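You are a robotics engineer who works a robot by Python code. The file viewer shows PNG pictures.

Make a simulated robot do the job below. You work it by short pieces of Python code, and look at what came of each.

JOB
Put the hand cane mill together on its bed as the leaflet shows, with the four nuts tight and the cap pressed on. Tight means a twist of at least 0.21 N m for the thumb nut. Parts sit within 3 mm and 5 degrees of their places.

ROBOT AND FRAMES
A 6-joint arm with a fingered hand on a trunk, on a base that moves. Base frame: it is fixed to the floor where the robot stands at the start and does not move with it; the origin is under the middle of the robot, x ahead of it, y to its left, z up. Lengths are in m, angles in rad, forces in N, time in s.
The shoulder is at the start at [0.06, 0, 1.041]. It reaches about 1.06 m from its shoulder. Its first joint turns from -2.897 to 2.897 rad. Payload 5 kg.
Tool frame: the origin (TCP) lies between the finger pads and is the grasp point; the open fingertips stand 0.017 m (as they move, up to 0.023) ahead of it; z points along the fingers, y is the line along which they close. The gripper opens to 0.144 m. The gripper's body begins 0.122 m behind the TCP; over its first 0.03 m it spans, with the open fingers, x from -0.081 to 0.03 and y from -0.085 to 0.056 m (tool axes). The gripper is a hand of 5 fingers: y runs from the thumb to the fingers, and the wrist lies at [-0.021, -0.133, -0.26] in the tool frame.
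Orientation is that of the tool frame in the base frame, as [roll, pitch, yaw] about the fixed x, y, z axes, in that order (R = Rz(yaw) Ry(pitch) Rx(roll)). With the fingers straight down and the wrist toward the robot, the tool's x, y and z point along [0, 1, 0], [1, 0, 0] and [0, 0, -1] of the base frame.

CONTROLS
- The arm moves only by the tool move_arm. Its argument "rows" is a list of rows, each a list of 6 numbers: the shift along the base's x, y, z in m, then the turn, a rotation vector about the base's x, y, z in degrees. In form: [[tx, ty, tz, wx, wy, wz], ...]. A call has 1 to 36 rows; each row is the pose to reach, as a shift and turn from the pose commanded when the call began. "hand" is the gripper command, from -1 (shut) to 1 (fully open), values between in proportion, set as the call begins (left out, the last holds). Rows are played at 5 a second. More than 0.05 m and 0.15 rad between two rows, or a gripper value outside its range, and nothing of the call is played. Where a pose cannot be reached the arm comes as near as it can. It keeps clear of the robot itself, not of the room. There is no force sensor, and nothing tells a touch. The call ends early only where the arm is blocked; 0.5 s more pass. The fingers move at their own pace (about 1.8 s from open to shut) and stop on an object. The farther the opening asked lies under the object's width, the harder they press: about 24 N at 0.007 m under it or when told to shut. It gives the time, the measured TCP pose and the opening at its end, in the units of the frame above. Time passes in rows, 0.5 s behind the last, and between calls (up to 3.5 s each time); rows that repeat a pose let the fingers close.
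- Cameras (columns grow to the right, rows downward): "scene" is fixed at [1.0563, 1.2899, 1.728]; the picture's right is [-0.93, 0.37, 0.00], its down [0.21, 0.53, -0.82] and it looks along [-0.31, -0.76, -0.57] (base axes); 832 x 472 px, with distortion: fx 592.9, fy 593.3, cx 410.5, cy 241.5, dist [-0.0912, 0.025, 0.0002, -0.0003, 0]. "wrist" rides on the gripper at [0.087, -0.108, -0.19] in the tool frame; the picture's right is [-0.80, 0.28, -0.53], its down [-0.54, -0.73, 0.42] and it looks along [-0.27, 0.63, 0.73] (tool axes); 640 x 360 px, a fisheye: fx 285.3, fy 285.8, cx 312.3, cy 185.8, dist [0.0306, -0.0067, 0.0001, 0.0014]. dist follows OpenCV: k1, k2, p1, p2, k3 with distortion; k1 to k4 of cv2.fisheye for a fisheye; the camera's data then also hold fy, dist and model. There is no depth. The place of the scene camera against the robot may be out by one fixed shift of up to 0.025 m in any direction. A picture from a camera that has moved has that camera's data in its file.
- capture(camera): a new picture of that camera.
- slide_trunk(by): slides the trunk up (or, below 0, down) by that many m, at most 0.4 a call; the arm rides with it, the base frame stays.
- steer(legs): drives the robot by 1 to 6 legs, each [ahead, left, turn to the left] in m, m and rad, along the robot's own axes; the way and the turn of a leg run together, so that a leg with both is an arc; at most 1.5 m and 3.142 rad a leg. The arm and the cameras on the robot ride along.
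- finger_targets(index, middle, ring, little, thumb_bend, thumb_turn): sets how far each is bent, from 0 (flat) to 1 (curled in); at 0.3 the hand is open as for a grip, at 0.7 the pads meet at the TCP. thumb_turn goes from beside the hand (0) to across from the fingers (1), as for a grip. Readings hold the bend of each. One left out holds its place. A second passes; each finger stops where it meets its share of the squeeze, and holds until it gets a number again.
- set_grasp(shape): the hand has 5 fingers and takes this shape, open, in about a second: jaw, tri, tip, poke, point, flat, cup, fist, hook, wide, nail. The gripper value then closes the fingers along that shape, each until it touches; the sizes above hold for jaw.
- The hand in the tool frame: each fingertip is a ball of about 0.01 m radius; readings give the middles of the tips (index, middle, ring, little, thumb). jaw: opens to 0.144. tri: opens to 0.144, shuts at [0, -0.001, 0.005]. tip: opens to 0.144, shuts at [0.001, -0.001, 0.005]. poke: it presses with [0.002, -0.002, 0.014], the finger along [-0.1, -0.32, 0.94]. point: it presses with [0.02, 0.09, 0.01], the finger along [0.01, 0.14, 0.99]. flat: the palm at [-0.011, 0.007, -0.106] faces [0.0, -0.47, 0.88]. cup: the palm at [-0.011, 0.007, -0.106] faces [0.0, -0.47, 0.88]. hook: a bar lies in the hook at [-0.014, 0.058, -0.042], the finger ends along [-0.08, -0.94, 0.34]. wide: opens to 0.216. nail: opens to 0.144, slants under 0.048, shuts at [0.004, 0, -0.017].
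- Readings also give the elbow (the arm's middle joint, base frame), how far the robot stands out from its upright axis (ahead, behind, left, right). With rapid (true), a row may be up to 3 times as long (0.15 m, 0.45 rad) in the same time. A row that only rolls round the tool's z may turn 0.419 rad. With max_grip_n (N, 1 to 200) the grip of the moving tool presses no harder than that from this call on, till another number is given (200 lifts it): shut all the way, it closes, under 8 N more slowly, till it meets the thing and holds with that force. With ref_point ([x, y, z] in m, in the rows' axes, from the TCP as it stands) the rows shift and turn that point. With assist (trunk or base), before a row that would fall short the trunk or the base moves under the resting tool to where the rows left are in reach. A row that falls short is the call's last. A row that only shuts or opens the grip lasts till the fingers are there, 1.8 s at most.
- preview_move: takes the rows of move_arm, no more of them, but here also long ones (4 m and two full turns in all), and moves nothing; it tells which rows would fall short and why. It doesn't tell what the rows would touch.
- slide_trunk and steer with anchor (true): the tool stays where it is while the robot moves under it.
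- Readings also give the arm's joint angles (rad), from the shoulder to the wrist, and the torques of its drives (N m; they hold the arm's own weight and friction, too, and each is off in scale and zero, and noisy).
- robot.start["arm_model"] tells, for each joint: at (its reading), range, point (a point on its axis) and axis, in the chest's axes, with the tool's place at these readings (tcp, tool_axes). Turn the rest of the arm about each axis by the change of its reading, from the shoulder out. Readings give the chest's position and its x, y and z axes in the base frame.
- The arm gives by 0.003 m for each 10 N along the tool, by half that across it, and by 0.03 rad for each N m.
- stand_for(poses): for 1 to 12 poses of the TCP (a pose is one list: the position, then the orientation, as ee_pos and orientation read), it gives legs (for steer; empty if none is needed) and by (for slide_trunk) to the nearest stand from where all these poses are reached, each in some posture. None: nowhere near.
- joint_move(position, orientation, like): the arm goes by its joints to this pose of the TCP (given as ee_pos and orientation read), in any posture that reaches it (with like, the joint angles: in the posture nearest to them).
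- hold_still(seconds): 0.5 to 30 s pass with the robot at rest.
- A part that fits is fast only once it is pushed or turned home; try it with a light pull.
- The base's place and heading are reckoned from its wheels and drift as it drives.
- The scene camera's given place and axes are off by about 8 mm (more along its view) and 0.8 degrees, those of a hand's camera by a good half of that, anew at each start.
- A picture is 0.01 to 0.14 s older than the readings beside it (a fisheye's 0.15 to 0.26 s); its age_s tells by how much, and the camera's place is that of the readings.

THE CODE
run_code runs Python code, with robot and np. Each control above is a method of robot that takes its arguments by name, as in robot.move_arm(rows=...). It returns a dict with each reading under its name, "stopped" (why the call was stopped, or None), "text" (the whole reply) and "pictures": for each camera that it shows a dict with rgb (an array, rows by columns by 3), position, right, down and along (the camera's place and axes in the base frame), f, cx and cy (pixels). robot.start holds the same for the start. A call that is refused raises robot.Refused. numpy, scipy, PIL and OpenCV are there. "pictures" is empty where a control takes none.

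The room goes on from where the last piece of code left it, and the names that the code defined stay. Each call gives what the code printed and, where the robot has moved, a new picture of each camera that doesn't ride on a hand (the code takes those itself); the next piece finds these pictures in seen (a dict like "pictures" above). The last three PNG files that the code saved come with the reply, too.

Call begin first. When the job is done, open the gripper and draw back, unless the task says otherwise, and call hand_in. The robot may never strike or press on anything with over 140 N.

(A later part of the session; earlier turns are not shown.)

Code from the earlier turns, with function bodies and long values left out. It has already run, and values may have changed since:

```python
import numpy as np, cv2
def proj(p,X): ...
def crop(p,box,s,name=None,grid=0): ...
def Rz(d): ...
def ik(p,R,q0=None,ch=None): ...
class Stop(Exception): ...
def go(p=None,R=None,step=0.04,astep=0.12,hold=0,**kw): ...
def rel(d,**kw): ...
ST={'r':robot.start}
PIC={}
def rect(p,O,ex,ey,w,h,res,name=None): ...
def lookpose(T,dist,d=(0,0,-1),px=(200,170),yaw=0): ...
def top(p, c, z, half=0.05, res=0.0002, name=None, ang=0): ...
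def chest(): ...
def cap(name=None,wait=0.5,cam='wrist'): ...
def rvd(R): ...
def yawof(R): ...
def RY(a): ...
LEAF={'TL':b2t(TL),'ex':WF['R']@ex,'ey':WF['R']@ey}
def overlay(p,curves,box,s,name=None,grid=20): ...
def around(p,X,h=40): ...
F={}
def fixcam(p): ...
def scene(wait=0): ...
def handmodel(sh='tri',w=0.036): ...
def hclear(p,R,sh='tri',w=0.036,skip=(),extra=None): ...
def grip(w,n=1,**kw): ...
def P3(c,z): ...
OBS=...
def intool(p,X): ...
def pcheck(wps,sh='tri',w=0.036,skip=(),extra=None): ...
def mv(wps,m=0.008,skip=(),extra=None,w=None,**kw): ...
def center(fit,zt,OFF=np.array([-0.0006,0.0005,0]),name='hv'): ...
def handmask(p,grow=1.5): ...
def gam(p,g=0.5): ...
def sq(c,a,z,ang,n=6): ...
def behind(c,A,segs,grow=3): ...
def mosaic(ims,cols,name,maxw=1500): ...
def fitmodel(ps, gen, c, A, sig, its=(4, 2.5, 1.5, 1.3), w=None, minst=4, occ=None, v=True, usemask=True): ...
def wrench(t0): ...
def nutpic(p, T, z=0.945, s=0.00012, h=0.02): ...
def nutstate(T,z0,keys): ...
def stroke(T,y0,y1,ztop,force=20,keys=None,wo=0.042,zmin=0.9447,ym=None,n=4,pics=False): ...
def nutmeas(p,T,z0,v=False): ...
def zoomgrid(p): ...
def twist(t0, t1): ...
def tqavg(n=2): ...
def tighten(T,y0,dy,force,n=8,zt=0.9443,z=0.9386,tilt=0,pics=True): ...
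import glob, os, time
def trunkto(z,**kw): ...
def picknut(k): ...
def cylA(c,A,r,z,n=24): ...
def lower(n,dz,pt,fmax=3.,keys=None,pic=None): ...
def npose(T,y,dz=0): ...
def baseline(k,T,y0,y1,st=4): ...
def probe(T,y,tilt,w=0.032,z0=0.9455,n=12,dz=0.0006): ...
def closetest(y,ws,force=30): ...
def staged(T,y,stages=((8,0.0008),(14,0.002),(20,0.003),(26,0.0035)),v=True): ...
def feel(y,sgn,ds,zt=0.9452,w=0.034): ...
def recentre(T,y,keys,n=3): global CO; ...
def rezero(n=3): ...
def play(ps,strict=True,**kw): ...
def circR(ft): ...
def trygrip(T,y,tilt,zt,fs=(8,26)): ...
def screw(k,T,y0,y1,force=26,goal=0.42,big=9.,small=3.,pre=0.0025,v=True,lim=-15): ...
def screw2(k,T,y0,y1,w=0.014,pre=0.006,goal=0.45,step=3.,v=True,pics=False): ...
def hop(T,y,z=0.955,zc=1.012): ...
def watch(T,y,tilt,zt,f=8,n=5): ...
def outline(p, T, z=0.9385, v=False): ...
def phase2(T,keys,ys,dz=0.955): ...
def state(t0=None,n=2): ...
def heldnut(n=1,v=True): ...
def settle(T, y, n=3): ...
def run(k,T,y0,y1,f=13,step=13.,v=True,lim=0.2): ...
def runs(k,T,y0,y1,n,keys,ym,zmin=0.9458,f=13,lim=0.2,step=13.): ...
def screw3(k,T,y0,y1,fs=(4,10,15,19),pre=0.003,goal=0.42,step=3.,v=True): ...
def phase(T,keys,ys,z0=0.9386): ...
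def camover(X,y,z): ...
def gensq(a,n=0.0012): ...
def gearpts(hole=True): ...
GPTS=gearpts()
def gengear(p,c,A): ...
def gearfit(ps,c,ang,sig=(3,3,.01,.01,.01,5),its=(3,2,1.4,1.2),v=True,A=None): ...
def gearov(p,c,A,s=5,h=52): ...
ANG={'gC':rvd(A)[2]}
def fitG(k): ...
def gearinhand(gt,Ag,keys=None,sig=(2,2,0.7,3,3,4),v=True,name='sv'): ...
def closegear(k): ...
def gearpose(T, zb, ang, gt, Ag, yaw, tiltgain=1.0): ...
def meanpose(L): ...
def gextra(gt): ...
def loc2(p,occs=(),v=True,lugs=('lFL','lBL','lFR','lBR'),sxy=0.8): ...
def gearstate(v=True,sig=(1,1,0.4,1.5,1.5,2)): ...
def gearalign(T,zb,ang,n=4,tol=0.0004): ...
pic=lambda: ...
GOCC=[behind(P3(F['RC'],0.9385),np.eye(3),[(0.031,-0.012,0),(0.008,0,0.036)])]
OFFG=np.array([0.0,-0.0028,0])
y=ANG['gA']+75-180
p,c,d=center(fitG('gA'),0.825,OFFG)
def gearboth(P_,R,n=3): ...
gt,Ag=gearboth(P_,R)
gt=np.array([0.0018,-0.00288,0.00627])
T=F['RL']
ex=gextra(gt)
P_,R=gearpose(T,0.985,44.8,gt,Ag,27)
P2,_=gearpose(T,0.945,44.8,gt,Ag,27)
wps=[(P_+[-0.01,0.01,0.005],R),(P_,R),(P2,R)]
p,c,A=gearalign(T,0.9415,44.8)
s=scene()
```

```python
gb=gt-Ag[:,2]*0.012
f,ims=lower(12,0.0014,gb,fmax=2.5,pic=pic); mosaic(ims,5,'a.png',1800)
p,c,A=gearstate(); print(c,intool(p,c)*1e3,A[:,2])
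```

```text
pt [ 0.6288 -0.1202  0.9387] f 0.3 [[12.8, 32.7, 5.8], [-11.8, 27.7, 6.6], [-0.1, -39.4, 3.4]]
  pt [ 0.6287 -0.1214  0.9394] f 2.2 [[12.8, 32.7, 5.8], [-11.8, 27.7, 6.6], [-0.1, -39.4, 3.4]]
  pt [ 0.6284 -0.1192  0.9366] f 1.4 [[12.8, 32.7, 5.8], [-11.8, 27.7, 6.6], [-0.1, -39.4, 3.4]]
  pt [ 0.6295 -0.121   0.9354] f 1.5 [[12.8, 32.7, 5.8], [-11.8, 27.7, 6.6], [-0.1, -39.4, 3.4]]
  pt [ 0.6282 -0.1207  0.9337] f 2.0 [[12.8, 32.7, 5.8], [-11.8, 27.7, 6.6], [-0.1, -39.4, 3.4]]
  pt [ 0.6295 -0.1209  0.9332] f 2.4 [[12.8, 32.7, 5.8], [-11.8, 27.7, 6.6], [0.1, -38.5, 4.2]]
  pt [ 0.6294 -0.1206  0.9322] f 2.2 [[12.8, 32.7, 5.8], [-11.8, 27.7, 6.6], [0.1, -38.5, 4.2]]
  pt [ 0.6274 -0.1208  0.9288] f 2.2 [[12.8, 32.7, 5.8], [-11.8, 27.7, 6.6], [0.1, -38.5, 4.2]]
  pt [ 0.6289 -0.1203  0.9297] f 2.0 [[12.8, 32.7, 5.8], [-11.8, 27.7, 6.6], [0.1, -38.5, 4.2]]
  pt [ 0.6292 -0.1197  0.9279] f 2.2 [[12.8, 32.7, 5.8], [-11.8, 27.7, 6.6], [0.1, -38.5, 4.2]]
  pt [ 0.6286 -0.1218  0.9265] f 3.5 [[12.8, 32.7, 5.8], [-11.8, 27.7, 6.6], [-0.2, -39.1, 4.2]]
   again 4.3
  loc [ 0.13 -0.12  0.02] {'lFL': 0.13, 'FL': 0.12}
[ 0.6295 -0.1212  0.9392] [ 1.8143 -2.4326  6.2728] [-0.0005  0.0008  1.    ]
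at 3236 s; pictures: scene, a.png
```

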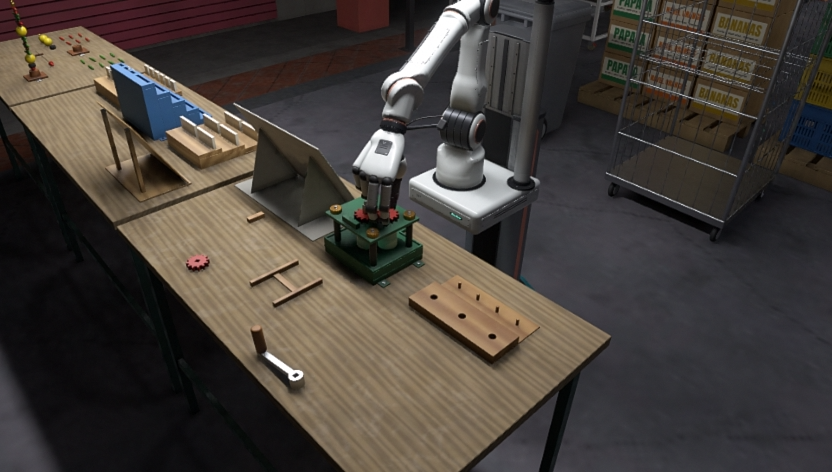

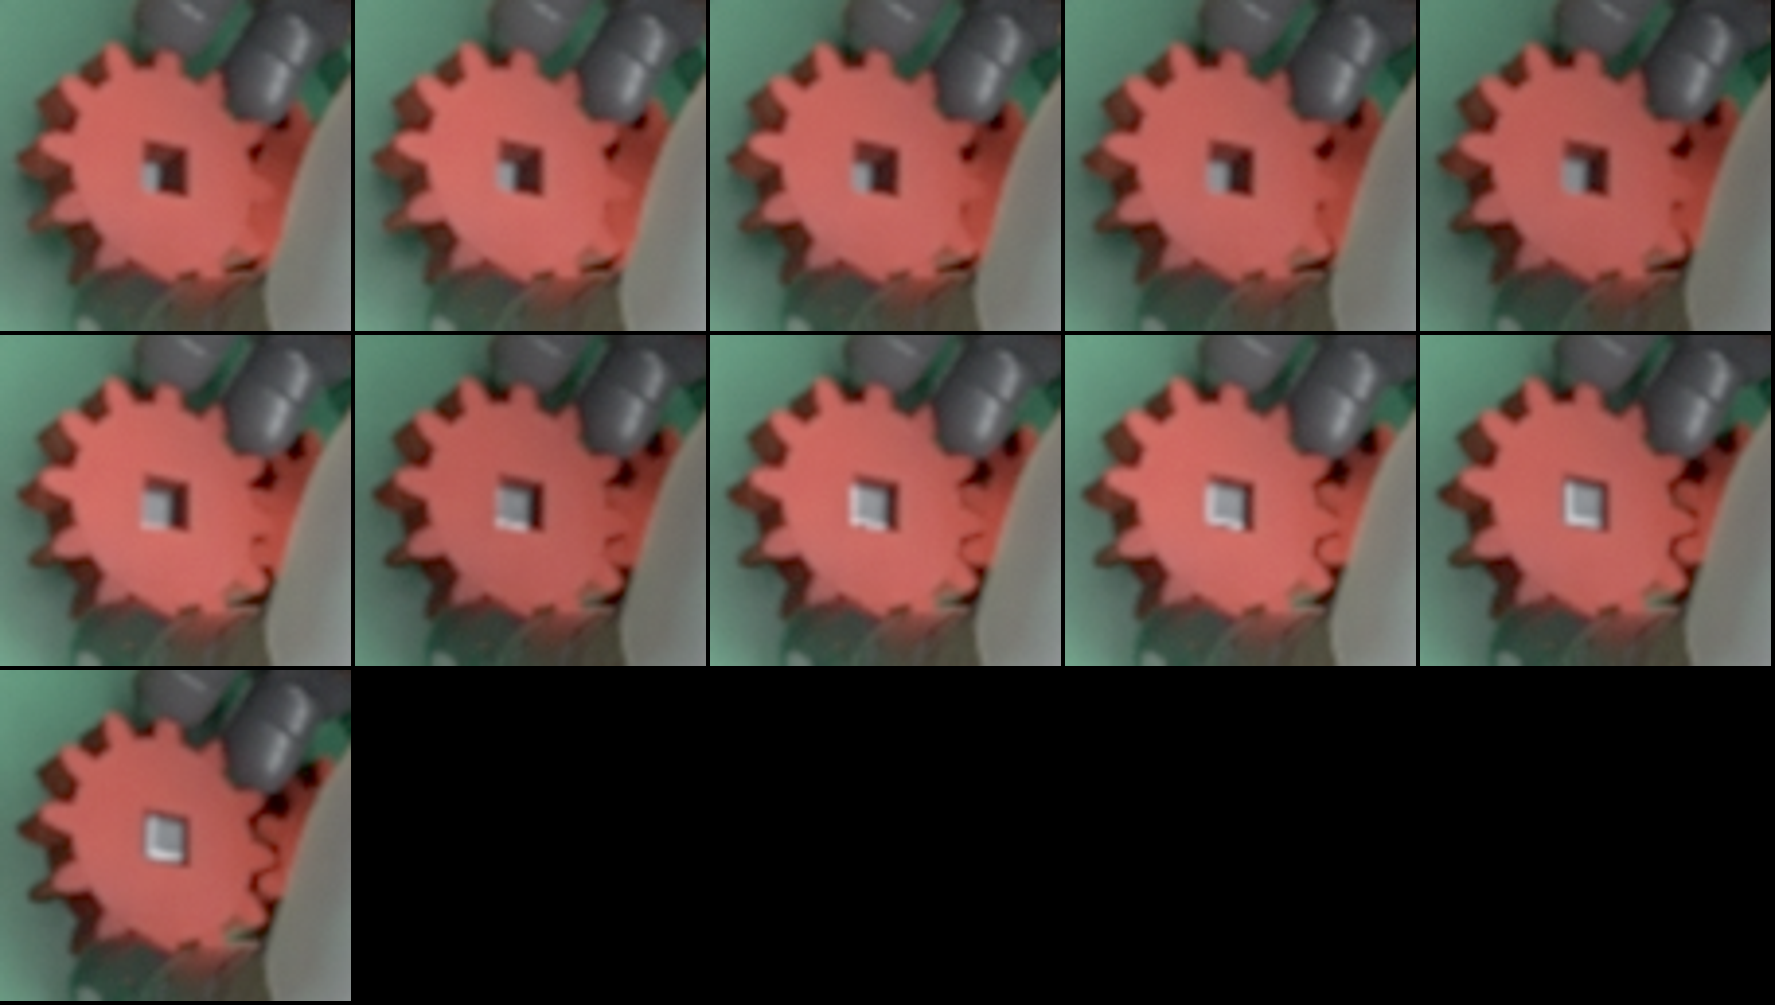

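```python
rel([0,0,0.0006]); grip(0.056,2); rel([0,0,0.065],step=0.015); OBS['gearL']=('c',F['RL'],0.0305,0.92,0.939)
GOCC.append(behind(P3(F['RL'],0.9385),np.eye(3),[(0.031,-0.012,0)])); rezero()
P_,R=camover((0.64,-0.16),25,1.01); P_=P_+[0,-0.01,0]; mv([(P3(ST['p'],1.015),ST['R']),(P_,R)],step=0.03); p=loc2(fixcam(cap('sv')),GOCC)
for k,a in (('RC',0),('RL',45)): c,A,pts=gearfit(p,P3(F[k],0.9385),a,sig=(2,2,.01,2,2,5))
fitmodel(p,gensq(0.009),F['RR'],Rz(45),[2,2,.01,.01,.01,10],its=(2,1.5,1.2),w=(-.6,-.2,-.4))
I=[top(gam(p,.7),(0.64,-0.159),0.9385,0.1,0.0003)]
mv([((0.76,-0.16,1.02),RY(-20))],step=0.03,astep=0.1); trunkto(1.18); grip(0.066,1); k='gB'; y=ANG[k]+15-90
wps=[((0.88,-0.3,1.17),RY(-30)),(P3(F[k],1.10),RY(y)),(P3(F[k],0.85)-RY(y)@OFFG,RY(y))]
print(pcheck(wps,'tri',0.066)); mv(wps,step=0.03,astep=0.1); print(pcheck([(P3(F[k],0.8175),RY(y))],'tri',0.066,skip=('table',k)))
p,c,d=center(fitG(k),0.825,OFFG); F[k]=c; I.append(gearov(p,c,Rz(ANG[k]))); mosaic(I,2,'b.png'); rel(d,step=0.008)
gt,Ag=closegear(k)
```

```text
rezero [ 0.3 -1.1  0.4] [-0.16  0.11 -0.31]
  loc [-0.19  0.15 -0.47] {'BL': 1.64, 'FL': 0.17, 'BR': 0.72}
  fit [ 0.6664 -0.1578  0.9385] rot [ 0.51  0.21 -0.44] res 0.20 n 63
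  fit [ 0.6285 -0.1203  0.9385] rot [ 0.28 -0.77 44.25] res 0.20 n 45
  fit [ 0.6281 -0.1966  0.939 ] rot [ 0.    0.   42.12] res 0.11 n 11
rezero [-0.8 -0.8  1.1] [-0.    0.01  0.02]
chest [ 0.1244 -0.2726  1.177 ] pos [ 0.7606 -0.1591  1.2069]
((0.0234, 'gB'), 0.0, 0.071, 0.66, 1.75, array([ 0.13,  1.17,  0.  ,  0.92, -0.8 ,  0.66,  0.83]))
((0.1184, 'batten'), 0.0, 0.048, 0.62, 0.94, array([ 0.12,  1.21,  0.  ,  0.93, -0.83,  0.62,  0.9 ]))
  part [ 1.0101 -0.4326  0.8115] in tool [ 0.6 -3.3 38.4] move [  0.2   0.9 -24.9]
  part [ 1.0095 -0.4324  0.8115] in tool [-0.9 -2.1 13.7] move [ 0.1 -1.1 -7.6]
  part [ 1.0105 -0.4325  0.8115] in tool [-0.6 -2.2  8.2] move [ 0.2 -0.8 -2.1]
  part [ 1.0097 -0.4336  0.8115] in tool [-0.2 -2.3  7.3] move [ 0.3 -0.4 -1.2]
0.0479 [[12.5, 30.3, 4.8], [-12.2, 29.6, 5.5], [-1.3, -38.8, 3.4]]
  gear in tool [ 0.3  -1.97  7.49] world tilt [-0.2 -0.6] angle 39.8 w 0.0465
0.047 [[12.2, 30.9, 6.1], [-12.2, 28.8, 4.8], [-1.3, -38.8, 3.4]]
  gear in tool [ 0.48 -2.16  7.58] world tilt [1.1 0.3] angle 40.2 w 0.047
at 3267 s; pictures: scene, b.png, a.png
```

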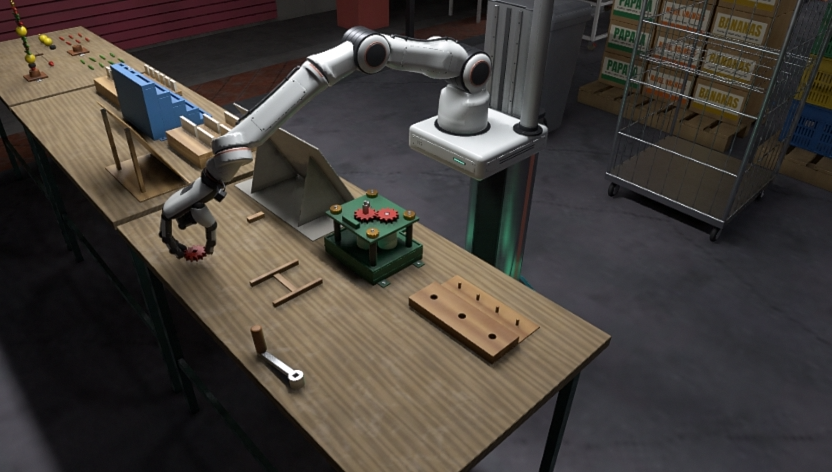

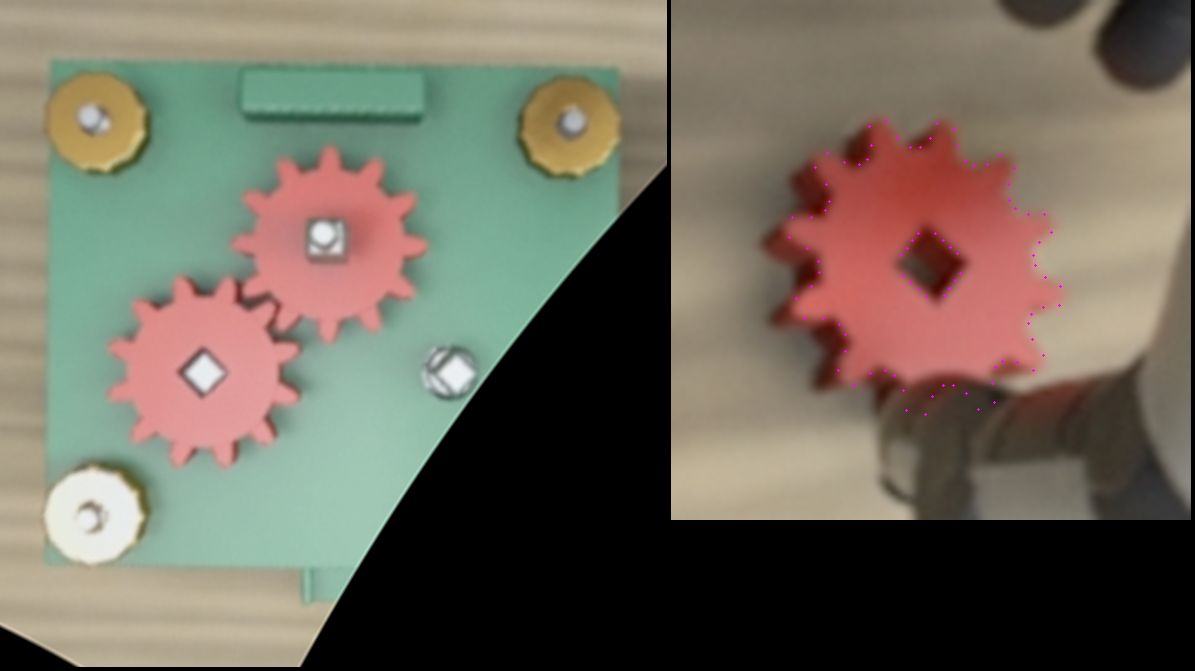

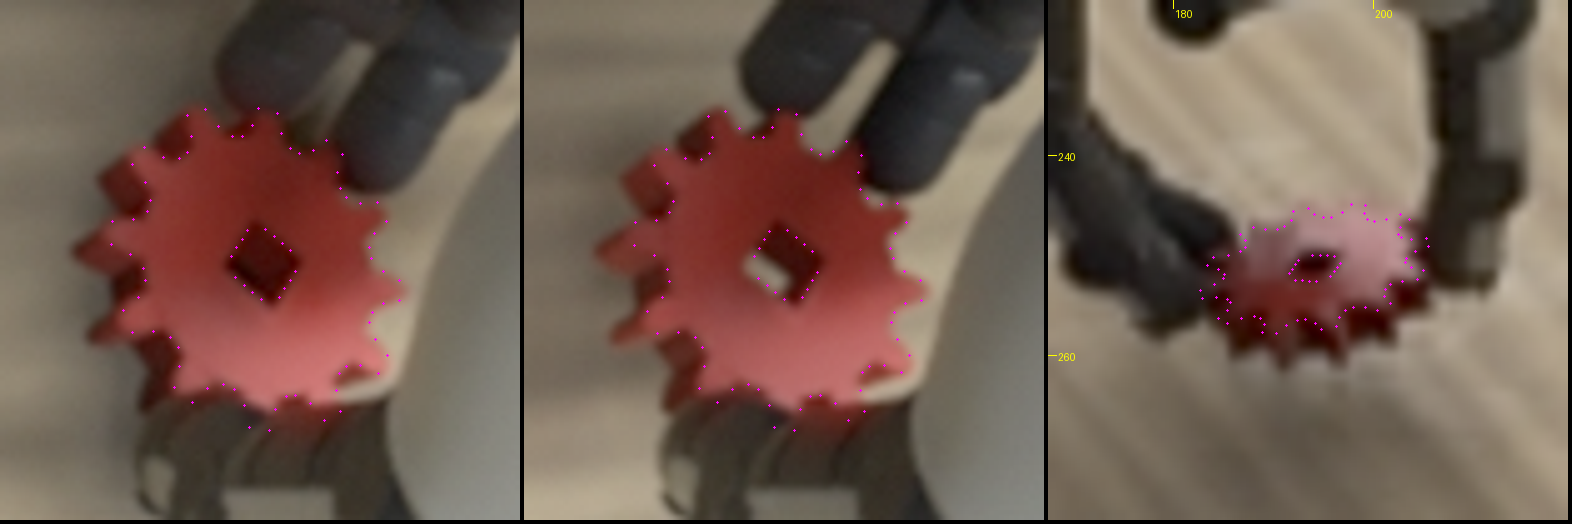

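```python
ex=gextra(gt)
wps=[(P3(F['gB'],1.12),RY(-38)),((0.86,-0.28,1.19),RY(-35)),((0.66,-0.1,1.21),RY(-30))]
print(pcheck(wps,'tri',0.047,extra=ex)); mv(wps,step=0.03,astep=0.1,extra=ex); trunkto(0.99)
P_,R=gearpose((0.62,-0.10),0.995,45,gt,Ag,-34); R=Rz(-25)@R; mv([(P_,R)],extra=ex,step=0.03,astep=0.1)
gt,Ag=gearboth(P_,R); gt,Ag=gearboth(P_,R,2)
T=F['RR']; ex=gextra(gt)
P_,R=gearpose(T,0.9265,44.5,gt,Ag,-34); print(yawof(R),hclear(P_,R,'tri',0.056,('top','bed','table')))
P_,R=gearpose(T,0.985,44.5,gt,Ag,-34); P2,_=gearpose(T,0.945,44.5,gt,Ag,-34)
wps=[(P_+[-0.01,0.0,0.005],R),(P_,R),(P2,R)]; print(pcheck(wps,'tri',0.047,extra=ex)); mv(wps,m=0.002,extra=ex,step=0.015,astep=0.1)
p,c,A=gearalign(T,0.9415,44.5)
s=scene(); mosaic([overlay(gam(p,.7),[GPTS[0]@A.T+c,GPTS[0]+P3(F['RC'],0.9385),sq(T,0.0105,0.939,45)],(235,170,365,300),6),overlay(gam(s,.7),[GPTS[0]@A.T+c],around(s,c,30),10),crop(gam(p,.7),(0,0,640,360),1.5)],2,'b.png',1700)
```

```text
((0.044, 'table'), 0.0, 0.081, 0.67, 1.91, array([-0.58, -0.1 ,  0.  ,  1.91, -1.01,  1.28,  0.98]))
rezero [0.5 0.1 0.2] [-0.05 -0.03  0.02]
chest [ 0.1252 -0.2732  0.994 ] pos [ 0.6587 -0.1007  1.025 ]
  loc [ 0.01 -0.31  0.18] {'lFL': 0.08, 'lBL': 0.17, 'BL': 0.3}
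  in tool [ 2.01 -2.8   6.29] tilt [-0.8 -0.7] angle 18.6 [55, 64]
  loc [0.34 0.07 0.34] {'lFL': 0.08, 'lBL': 0.31, 'BL': 0.45, 'BR': 0.31}
  in tool [ 1.99 -2.81  6.34] tilt [-1.  -0.3] angle 19.5 [55, 63]
  loc [ 0.01 -0.07  0.12] {'lFL': 0.06, 'lBL': 0.21, 'BL': 0.2}
  in tool [ 1.93 -2.75  6.55] tilt [-0.8 -0.3] angle 19.3 [55, 61]
  loc [0.29 0.58 0.09] {'lFL': 0.11, 'lBL': 0.12, 'BL': 0.17, 'BR': 0.03}
  in tool [ 1.83 -2.64  6.76] tilt [-0.9 -0.4] angle 19.5 [57, 61]
  loc [ 0.35 -0.02  0.04] {'lFL': 0.07, 'lBL': 0.16, 'BL': 0.17}
  in tool [ 1.49 -2.16  7.64] tilt [-0.7 -0.3] angle 19.4 [57, 61]
-34.12867162212511 (0.0106, 'gearC')
((0.0056, 'gearC'), 0.0, 0.177, 1.08, 2.21, array([-0.41, -0.24,  0.  ,  2.21, -1.02,  1.08,  1.09]))
  loc [ 0.93 -0.04  0.27] {'lFL': 0.25, 'lBL': 0.32, 'BL': 0.14, 'FL': 0.1}
  bottom [ 0.6278 -0.1971  0.9448] off [-0.04  0.66 -3.32] tilt [-1.1 -0.1] angle err 0.7 in tool [ 1.8 -2.3  7.2]
  loc [0.47 0.6  0.12] {'lFL': 0.09, 'lBL': 0.19, 'BL': 0.14, 'FL': 0.13}
  bottom [ 0.6285 -0.1959  0.9418] off [-0.65 -0.47 -0.3 ] tilt [-1.1  0.1] angle err 0.3 in tool [ 1.8 -2.3  7.2]
  loc [0.61 0.58 0.13] {'lFL': 0.14, 'lBL': 0.23, 'BL': 0.13, 'FL': 0.09}
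  bottom [ 0.6283 -0.1961  0.9418] off [-0.47 -0.34 -0.27] tilt [-1.1  0.2] angle err 0.3 in tool [ 1.8 -2.2  7.2]
  loc [ 0.09 -0.63  0.04] {'lFL': 0.23, 'lBL': 0.15, 'BL': 0.24, 'FL': 0.12}
  bottom [ 0.6271 -0.1969  0.9408] off [0.72 0.53 0.67] tilt [-1.   0.2] angle err -0.3 in tool [ 1.8 -2.2  7.2]
at 3292 s; pictures: scene, a.png, b.png
```

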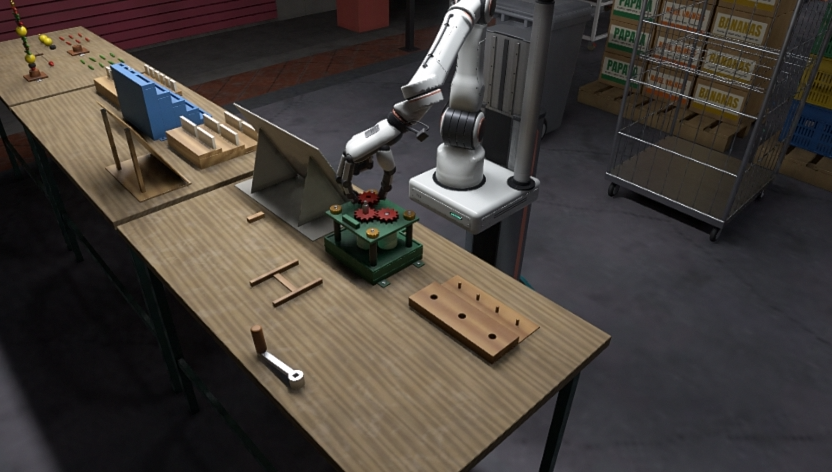

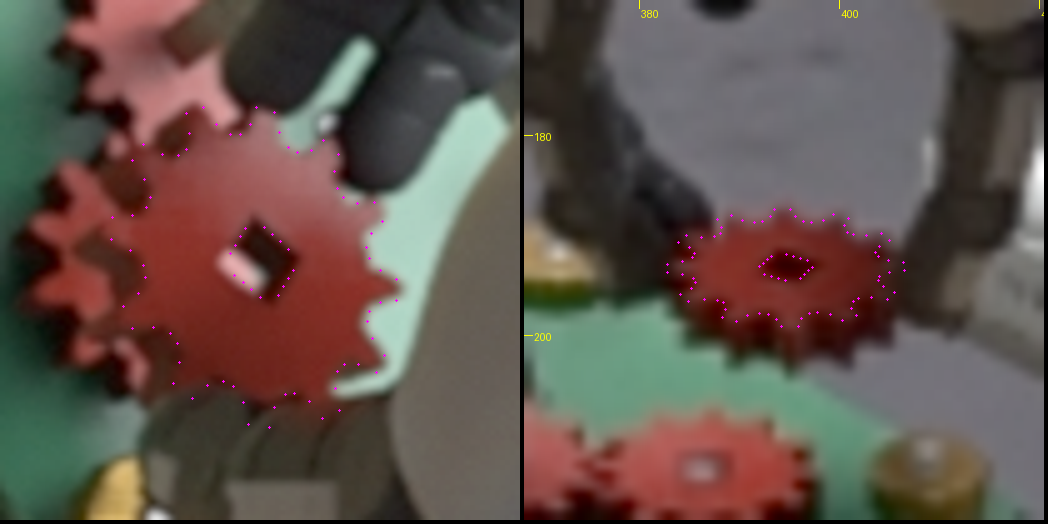

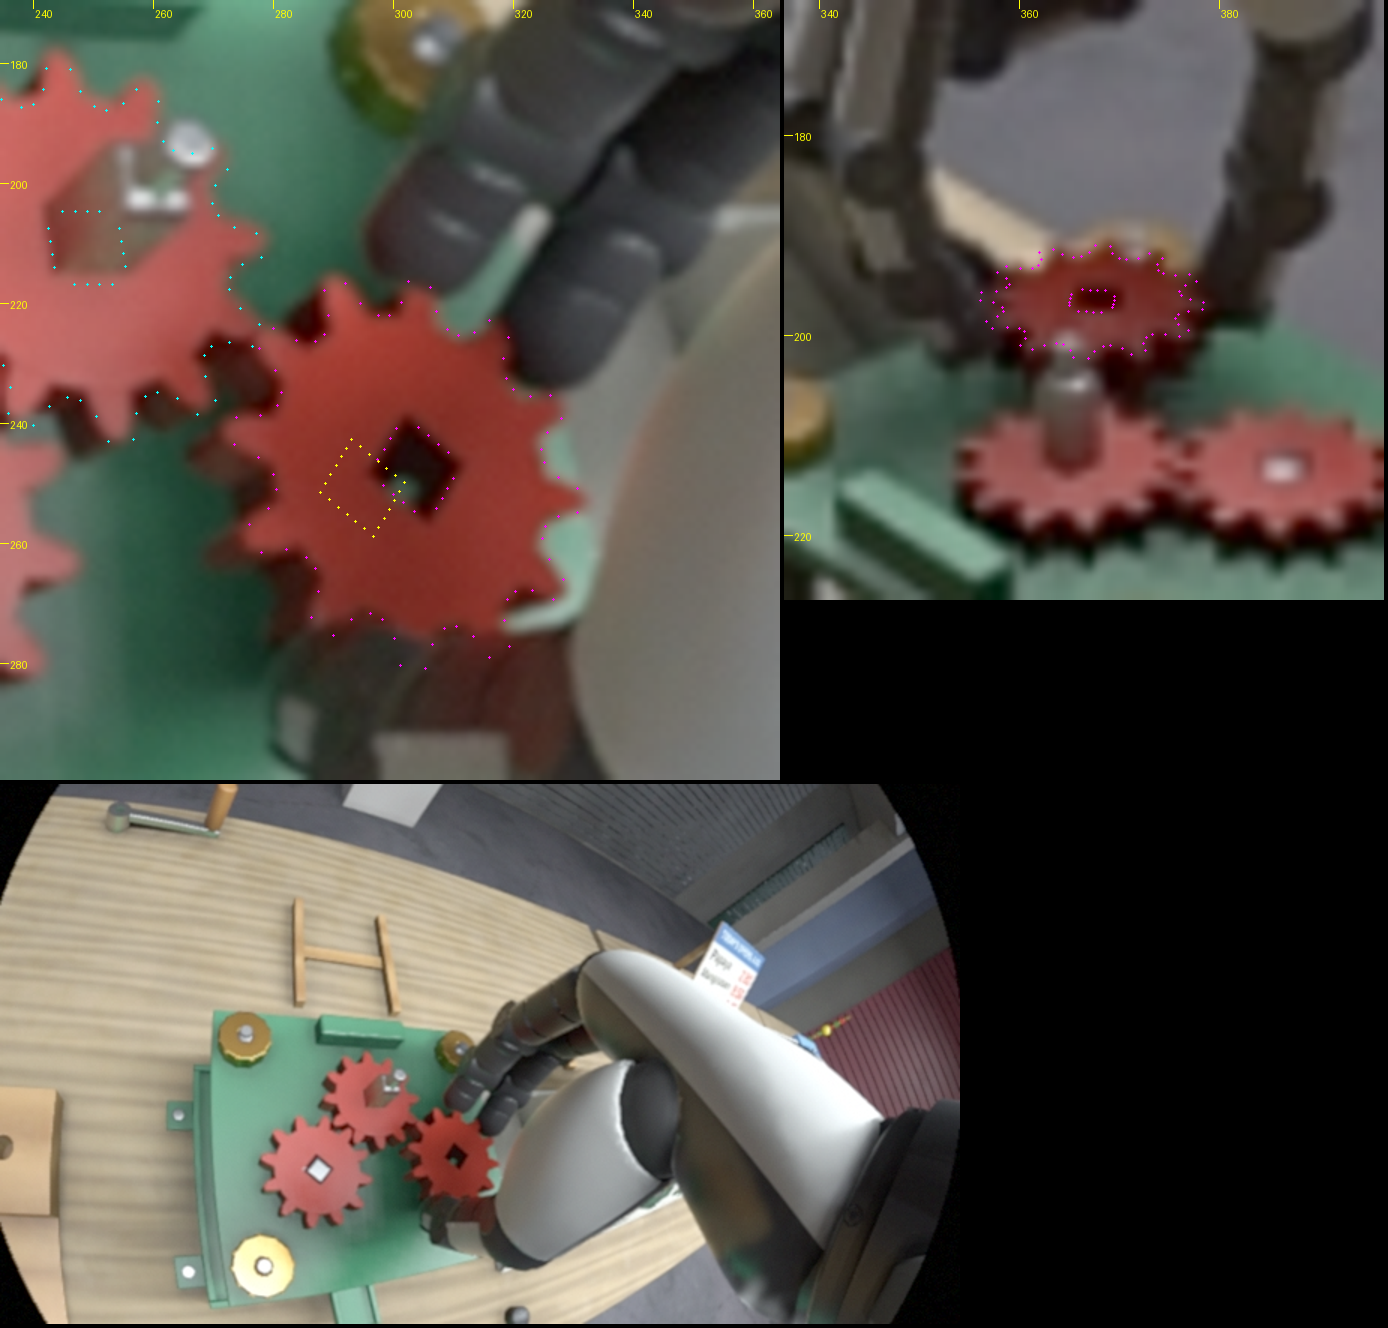

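```python
gb=gt-Ag[:,2]*0.012; rel([0.0004,0.0001,0])
f,ims=lower(13,0.0013,gb,fmax=3.2,pic=pic); mosaic(ims,5,'a.png',1800)
p,c,A=gearstate(); print(c,intool(p,c)*1e3,A[:,2])
```

```text
pt [ 0.6283 -0.1974  0.9391] f -0.1 [[13.5, 31.6, 6.0], [-12.3, 29.0, 6.1], [0.3, -38.7, 3.9]]
  pt [ 0.627  -0.1968  0.9377] f 0.6 [[13.5, 31.6, 6.0], [-12.3, 29.0, 6.1], [1.5, -37.6, 4.1]]
  pt [ 0.6262 -0.1957  0.9376] f 4.1 [[13.5, 31.6, 6.0], [-11.8, 29.9, 5.8], [-1.2, -38.3, 4.3]]
   again 1.8
  pt [ 0.6273 -0.1962  0.9357] f 1.7 [[13.5, 31.6, 6.0], [-11.8, 29.9, 5.8], [0.1, -38.5, 4.1]]
  pt [ 0.6266 -0.1976  0.9338] f 1.9 [[13.5, 31.6, 6.0], [-11.8, 29.9, 5.8], [0.1, -38.5, 4.1]]
  pt [ 0.6278 -0.1968  0.9323] f 1.1 [[13.5, 31.6, 6.0], [-12.3, 28.8, 5.5], [0.1, -38.5, 4.1]]
  pt [ 0.6274 -0.1976  0.931 ] f 0.6 [[13.5, 31.6, 6.0], [-12.3, 28.8, 5.5], [0.1, -38.5, 4.1]]
  pt [ 0.628  -0.1968  0.9297] f 0.8 [[13.5, 31.6, 6.0], [-12.3, 28.8, 5.5], [1.7, -38.7, 3.9]]
  pt [ 0.6283 -0.1951  0.9285] f 0.7 [[13.5, 31.6, 6.0], [-12.3, 28.8, 5.5], [1.7, -38.7, 3.9]]
  pt [ 0.626  -0.197   0.9283] f 0.9 [[13.5, 31.6, 6.0], [-12.3, 28.8, 5.5], [-0.4, -38.2, 4.1]]
  pt [ 0.628  -0.196   0.9267] f 2.0 [[13.5, 31.6, 6.0], [-12.3, 28.8, 5.5], [-0.4, -38.2, 4.1]]
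  pt [ 0.6279 -0.196   0.9263] f 4.2 [[13.5, 31.6, 6.0], [-12.3, 28.8, 5.5], [-0.4, -38.2, 4.1]]
   again 4.6
  loc [ 0.03 -0.54  0.05] {'lFL': 0.17, 'lBL': 0.08, 'BL': 0.14, 'FL': 0.1}
[ 0.6279 -0.197   0.938 ] [ 1.6449 -1.8859  7.1457] [-0.0189 -0.0127  0.9997]
at 3302 s; pictures: scene, a.png
```

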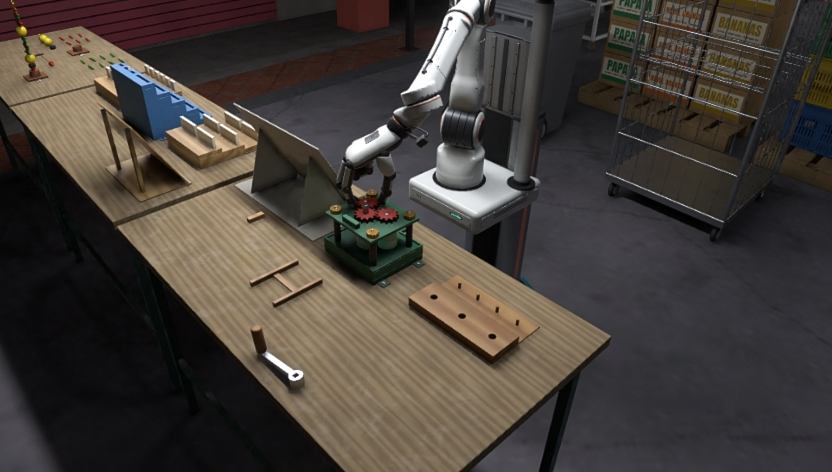

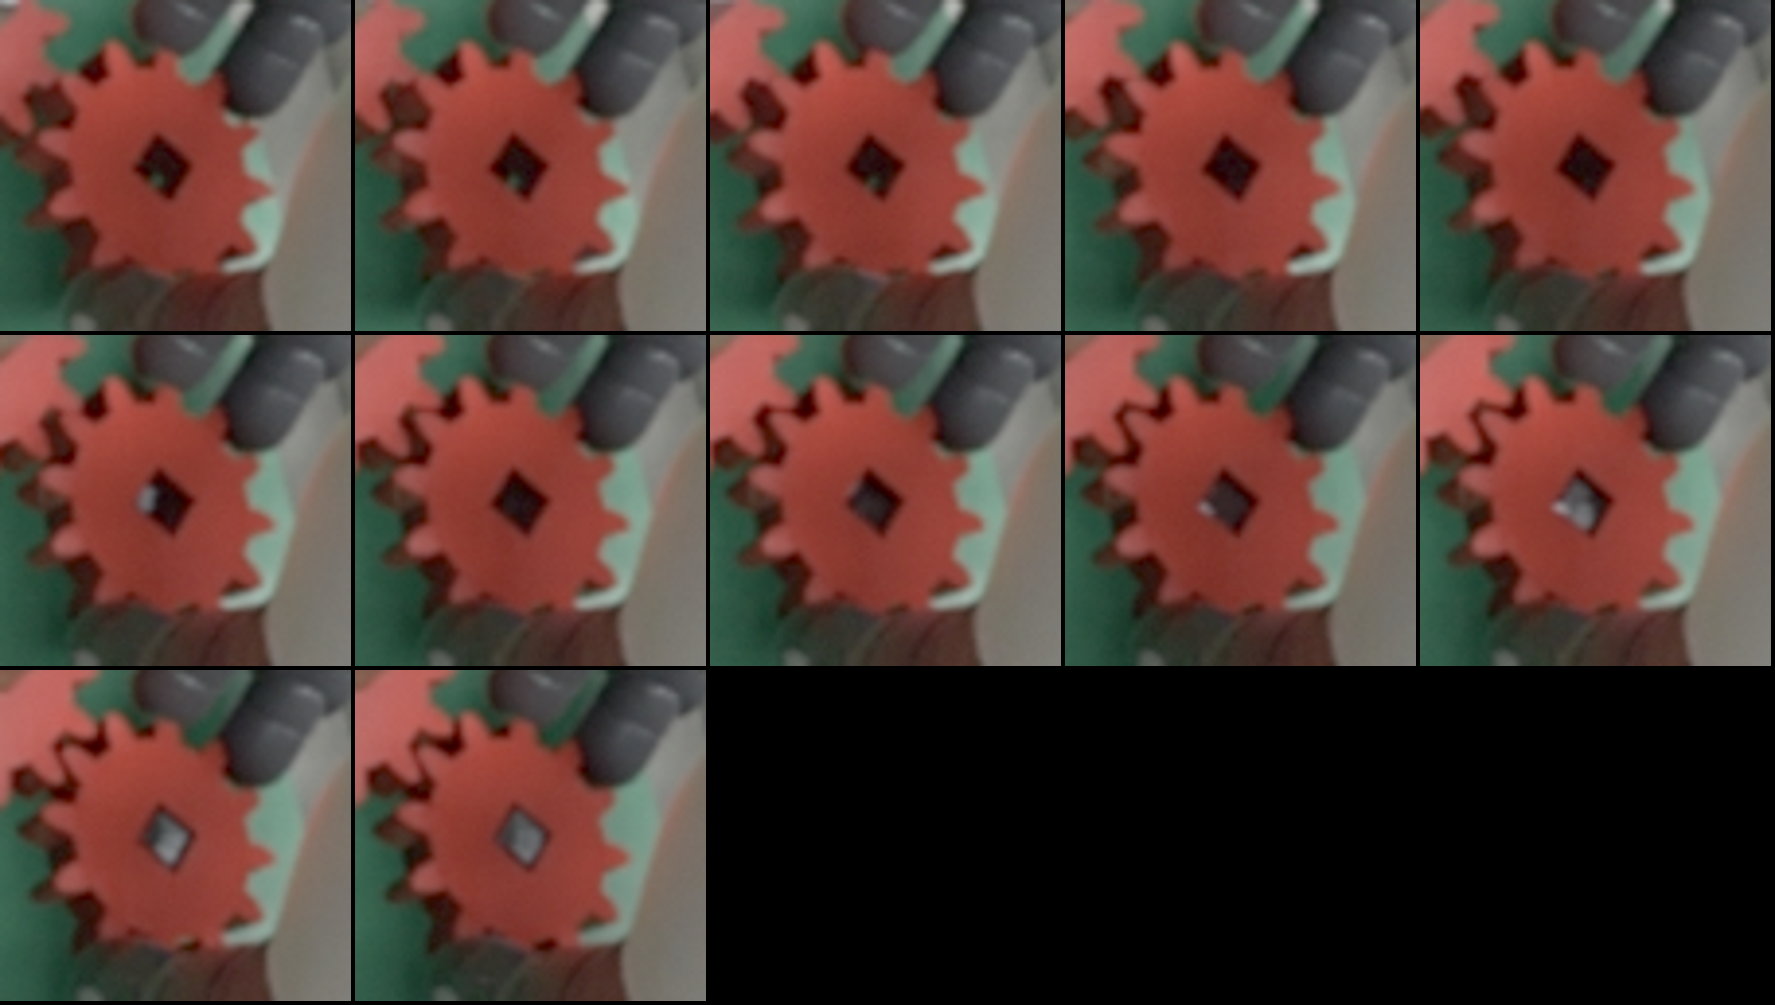

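```python
rel([0,0,0.001]); grip(0.056,2); rel([0,0,0.065],step=0.015); OBS['gearR']=('c',F['RR'],0.0305,0.92,0.939)
GOCC.append(behind(P3(F['RR'],0.9385),np.eye(3),[(0.031,-0.012,0)])); rezero()
P_,R=camover((0.64,-0.16),0,1.02); P_=P_+[-0.03,0.02,0]; mv([(P3(ST['p'],1.02),ST['R']),(P_,R)],step=0.03); p=loc2(fixcam(cap('sv')),GOCC)
for k,a in (('RC',0),('RL',45),('RR',45)): c,A,pts=gearfit(p,P3(F[k],0.9385),a,sig=(2,2,.01,2,2,5))
mosaic([top(gam(p,.7),(0.645,-0.159),0.9385,0.1,0.00028),crop(gam(scene(),.7),(315,175,435,295),6)],2,'a.png',1700)
print(list(PIC)); print([os.path.basename(f) for f in glob.glob('*.png')])
c,Cx=chest()
for X,z in (((1.05,0.072),0.826),((1.05,0.0),0.82),((1.05,-0.045),0.865)):
    for y in (-20,0,10,20,30,45,60):
        out=[]
        for cz in (0.99,1.09):
            q,e=ik(P3(X,z),RY(y),q0=[-0.3,1.1,0,0.8,0,0.8,0],ch=(P3(c,cz),Cx)); out.append((round(float(e),4),round(float(q[3]),2)))
        print(X,y,out)
```

```text
rezero [ 0.4  0.2 -0.6] [-0.04 -0.34  0.02]
  loc [-0.88 -0.78 -0.3 ] {'BL': 0.53, 'FL': 0.34, 'BR': 2.14}
  fit [ 0.6669 -0.1579  0.9385] rot [-0.21 -1.8  -0.69] res 0.12 n 55
  fit [ 0.6288 -0.1202  0.9385] rot [-1.09  0.05 44.16] res 0.22 n 58
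  fit [ 0.6273 -0.1947  0.9385] rot [-0.25 -0.08 43.73] res 0.13 n 43
['o1', 'o2', 'l1', 'l2', 'l3', 'l4', 'l5', 'b7', 'b6', 'b4', 'b0', 'b1', 'b2', 'b5', 'b3', 'r0', 'r1', 'r2', 's0', 's1', 's2', 'p0', 'p1', 'hand_tri30', 'hand_tri55', 'hand_tip30', 'hand_tip55', 'hand_nail30', 'hand_nail55', 'h1', 'h2', 'h3', 'h4', 'h5', 'sv', 'c1', 'c2', 'hv', 'h6', 'h7', 'c4', 'h8', 'h9', 'c5', 'c6', 'r3', 'r4', 'r5', 'h10', 'h11', 'h12', 'c7', 'h13', 'h14', 'c8', 'h15', 'c9', 'c10', 'c11', 'h16', 'h17', 'h18', 'p2', 'wide1', 'h20', 'h21', 'h22', 'c12', 'h23', 'h24', 'h25', 'h26', 'h27', 'h28', 'gBv', 'sh0', 'sh1', 'sh2', 'sh3', 'gCv']
['a.png', 'c.png', 'w.png', 'b.png']
(1.05, 0.072) -20 [(0.0346, 0.21), (0.0323, 0.21)]
(1.05, 0.072) 0 [(0.0227, 0.21), (0.02, 0.21)]
(1.05, 0.072) 10 [(0.0206, 0.21), (0.0178, 0.21)]
(1.05, 0.072) 20 [(0.0212, 0.21), (0.0184, 0.21)]
(1.05, 0.072) 30 [(0.0245, 0.21), (0.0219, 0.21)]
(1.05, 0.072) 45 [(0.0341, 0.21), (0.0317, 0.21)]
(1.05, 0.072) 60 [(0.0481, 0.21), (0.046, 0.21)]
(1.05, 0.0) -20 [(0.0166, 0.21), (0.0141, 0.21)]
(1.05, 0.0) 0 [(0.0066, 0.21), (0.0037, 0.21)]
(1.05, 0.0) 10 [(0.0056, 0.21), (0.0026, 0.21)]
(1.05, 0.0) 20 [(0.0074, 0.21), (0.0045, 0.21)]
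(1.05, 0.0) 30 [(0.0119, 0.21), (0.0092, 0.21)]
(1.05, 0.0) 45 [(0.023, 0.21), (0.0206, 0.21)]
(1.05, 0.0) 60 [(0.0382, 0.21), (0.0362, 0.21)]
(1.05, -0.045) -20 [(0.011, 0.21), (0.0048, 0.21)]
(1.05, -0.045) 0 [(0.0025, 0.21), (0.0, 0.47)]
(1.05, -0.045) 10 [(0.0023, 0.21), (0.0, 0.48)]
(1.05, -0.045) 20 [(0.0048, 0.21), (0.0, 0.38)]
(1.05, -0.045) 30 [(0.0099, 0.21), (0.0037, 0.21)]
(1.05, -0.045) 45 [(0.0217, 0.21), (0.0159, 0.21)]
(1.05, -0.045) 60 [(0.0374, 0.21), (0.032, 0.21)]
at 3310 s; pictures: scene, a.png
```

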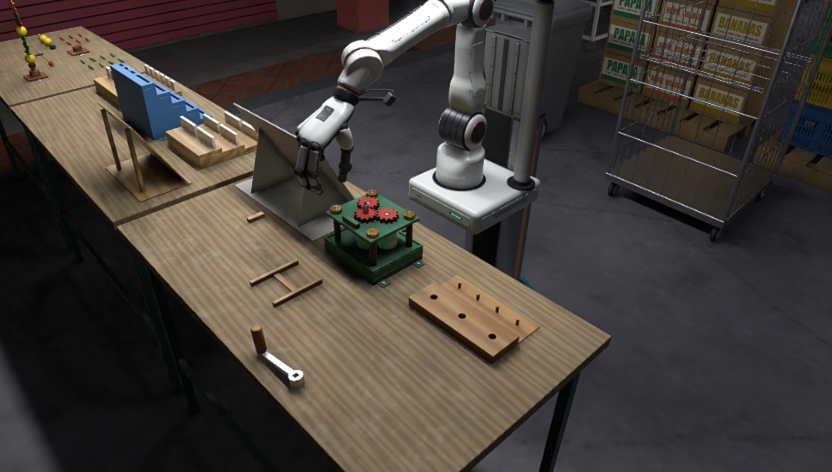

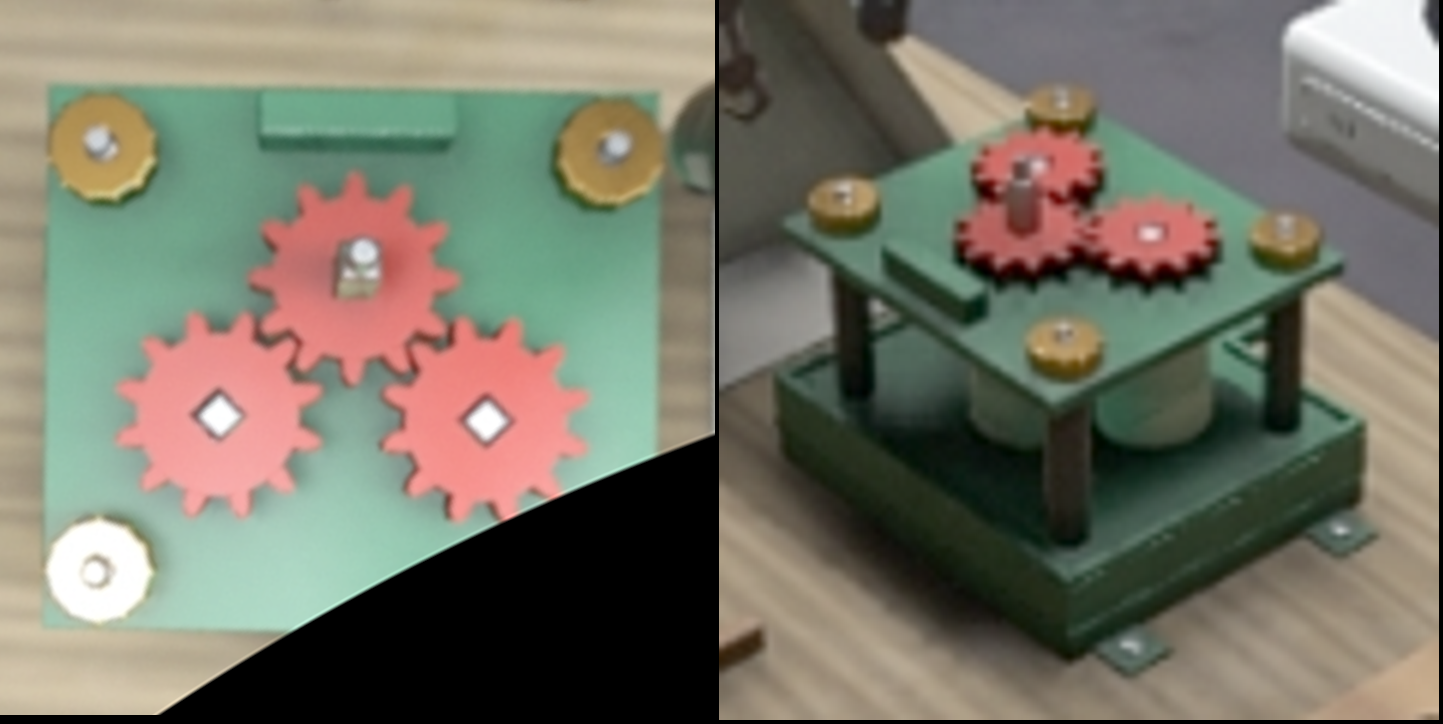

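```python
for k in ('l1','l2','l3','l4','l5'): print(k,PIC[k]['position'])
W_=[]
for k in ('l3','l4','l5'):
    W_.append(rect(PIC[k],LEAF['TL'],LEAF['ex'],LEAF['ey'],0.422,0.30,0.0005))
mosaic(W_,2,'a.png',1700)
```

```text
l1 [ 0.2425 -0.5775  1.1892]
l2 [ 0.4342 -0.6498  1.1147]
l3 [ 0.3695 -0.6418  1.0024]
l4 [ 0.3694 -0.4249  1.0115]
l5 [ 0.4247 -0.4261  1.1087]
at 3310 s; pictures: a.png
```

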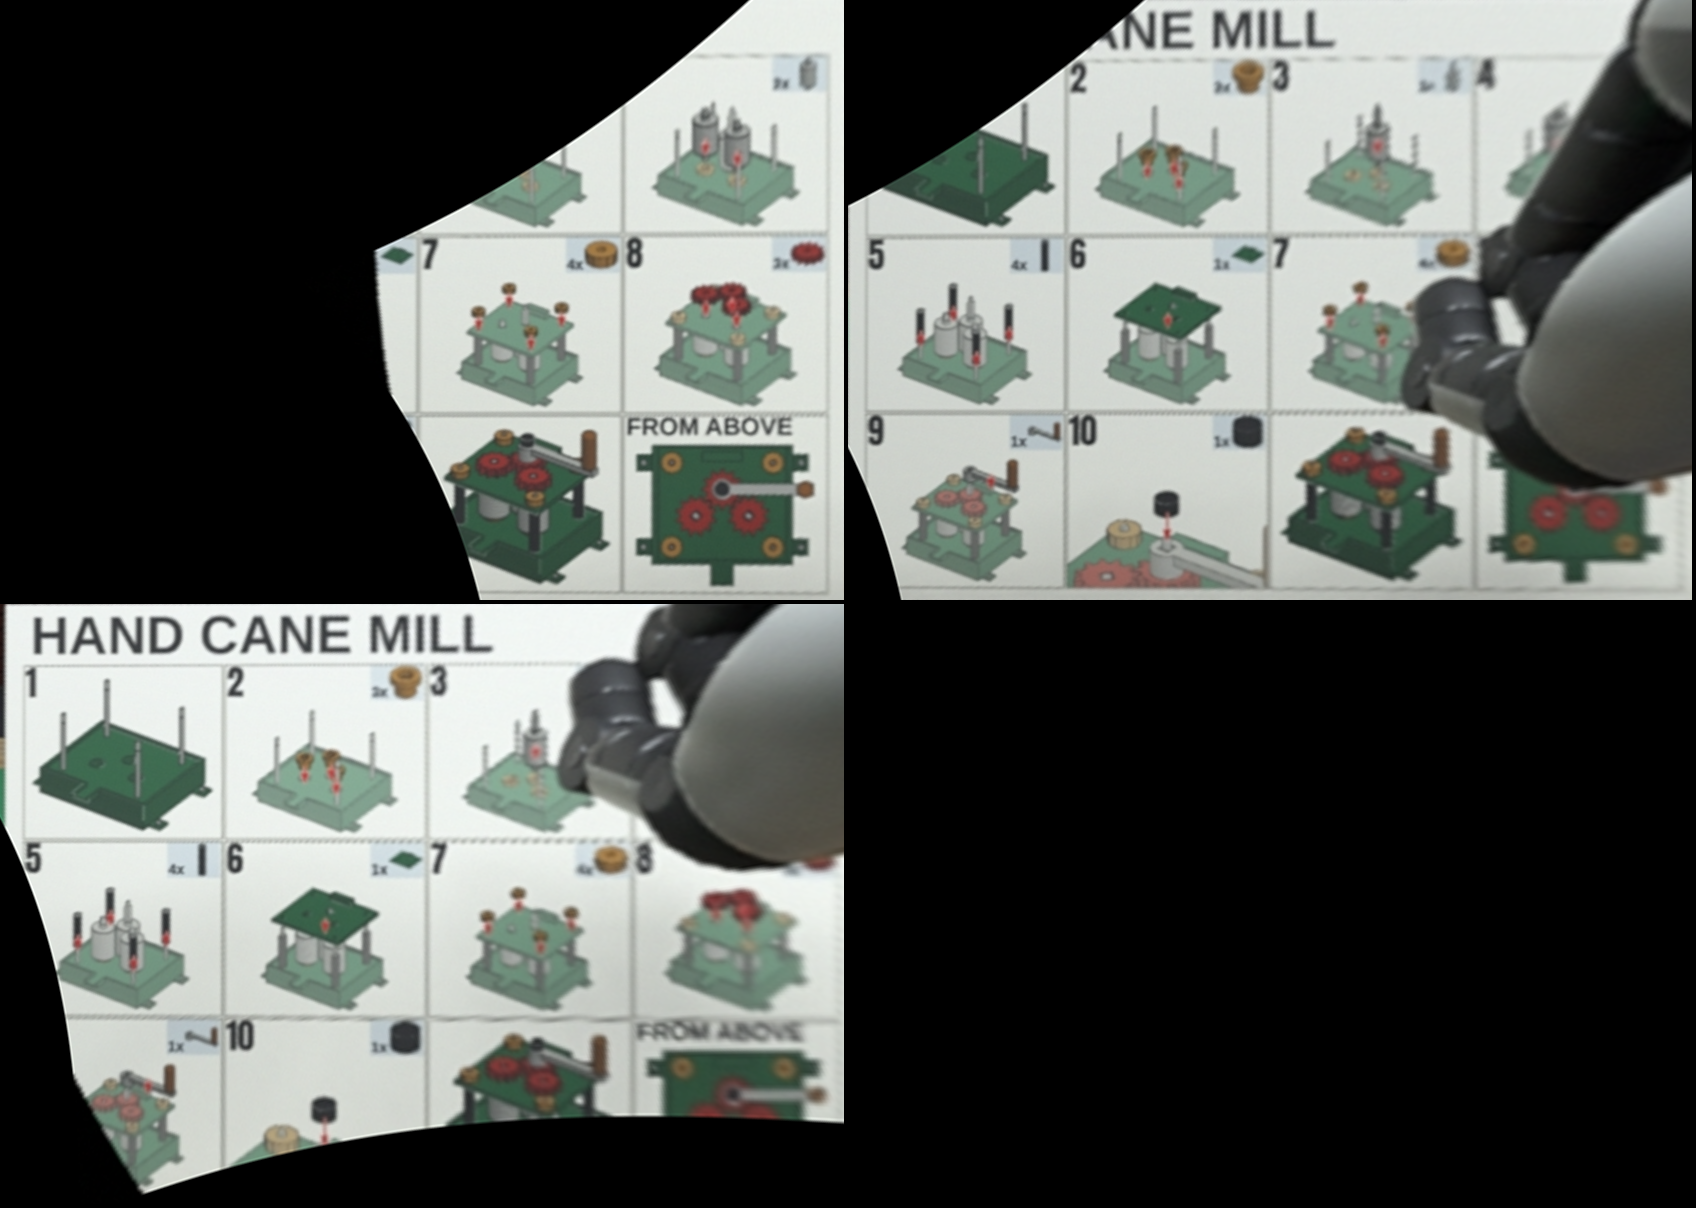

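```python
CV=[]
for Tg,dist,d,px,yaw in (((1.05,0.02,0.82),0.26,(0.62,0.1,-0.78),(200,150),10),((1.05,0.02,0.82),0.25,(0.9,0.0,-0.55),(210,130),10)):
    P_,R=lookpose(Tg,dist,d,px,yaw); print(P_,rvd(R@RY(yaw).T),pcheck([(P3(ST['p'],1.04),ST['R']),(P3(P_,max(P_[2],0.98)),R),(P_,R)],'tri',0.056))
for P_,y in (((0.98,0.02,0.93),15),((0.96,-0.05,0.90),0),((0.93,0.10,0.88),-20)):
    wps=[(P3(ST['p'],max(ST['p'][2],0.96)),ST['R']),(P3(P_,0.98),RY(y)),(np.array(P_),RY(y))]; print(pcheck(wps,'tri',0.056))
    try: mv(wps,step=0.03); CV.append(fixcam(cap('cr%d'%len(CV))))
    except Stop as e: print(e)
s=scene()
mosaic([crop(gam(p,.7),(60,20,400,340),2.5) for p in CV]+[crop(gam(s,.7),(235,315,325,400),9)],2,'a.png',1750)
```

```text
[ 1.0213 -0.1022  0.852 ] [-5.0836 -5.9037 -4.7977] ((0.0178, 'crankh'), 0.0, 0.118, 0.64, 1.94, array([-0.24,  0.88,  0.  ,  1.01, -0.5 ,  0.64,  0.17]))
[ 0.997  -0.1003  0.8253] [ -7.3768 -21.4264 -12.0712] ((-0.0065, 'table'), 0.0, 0.13, 0.47, 1.94, array([-0.32,  0.75,  0.  ,  1.44, -1.71,  0.47,  1.57]))
((0.0354, 'leaf'), 0.0, 0.122, 0.76, 1.96, array([-0.35,  0.9 ,  0.  ,  0.75, -0.33,  0.99, -0.15]))
((0.0243, 'crankh'), 0.0, 0.171, 0.81, 1.11, array([-0.31,  0.73,  0.  ,  1.11, -0.5 ,  0.81,  0.26]))
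((0.0356, 'crankh'), 0.0009, 0.177, 0.85, 1.09, array([-0.58,  0.99,  0.  ,  0.71, -0.93,  1.28,  0.75]))
at 3321 s; pictures: scene, a.png
```

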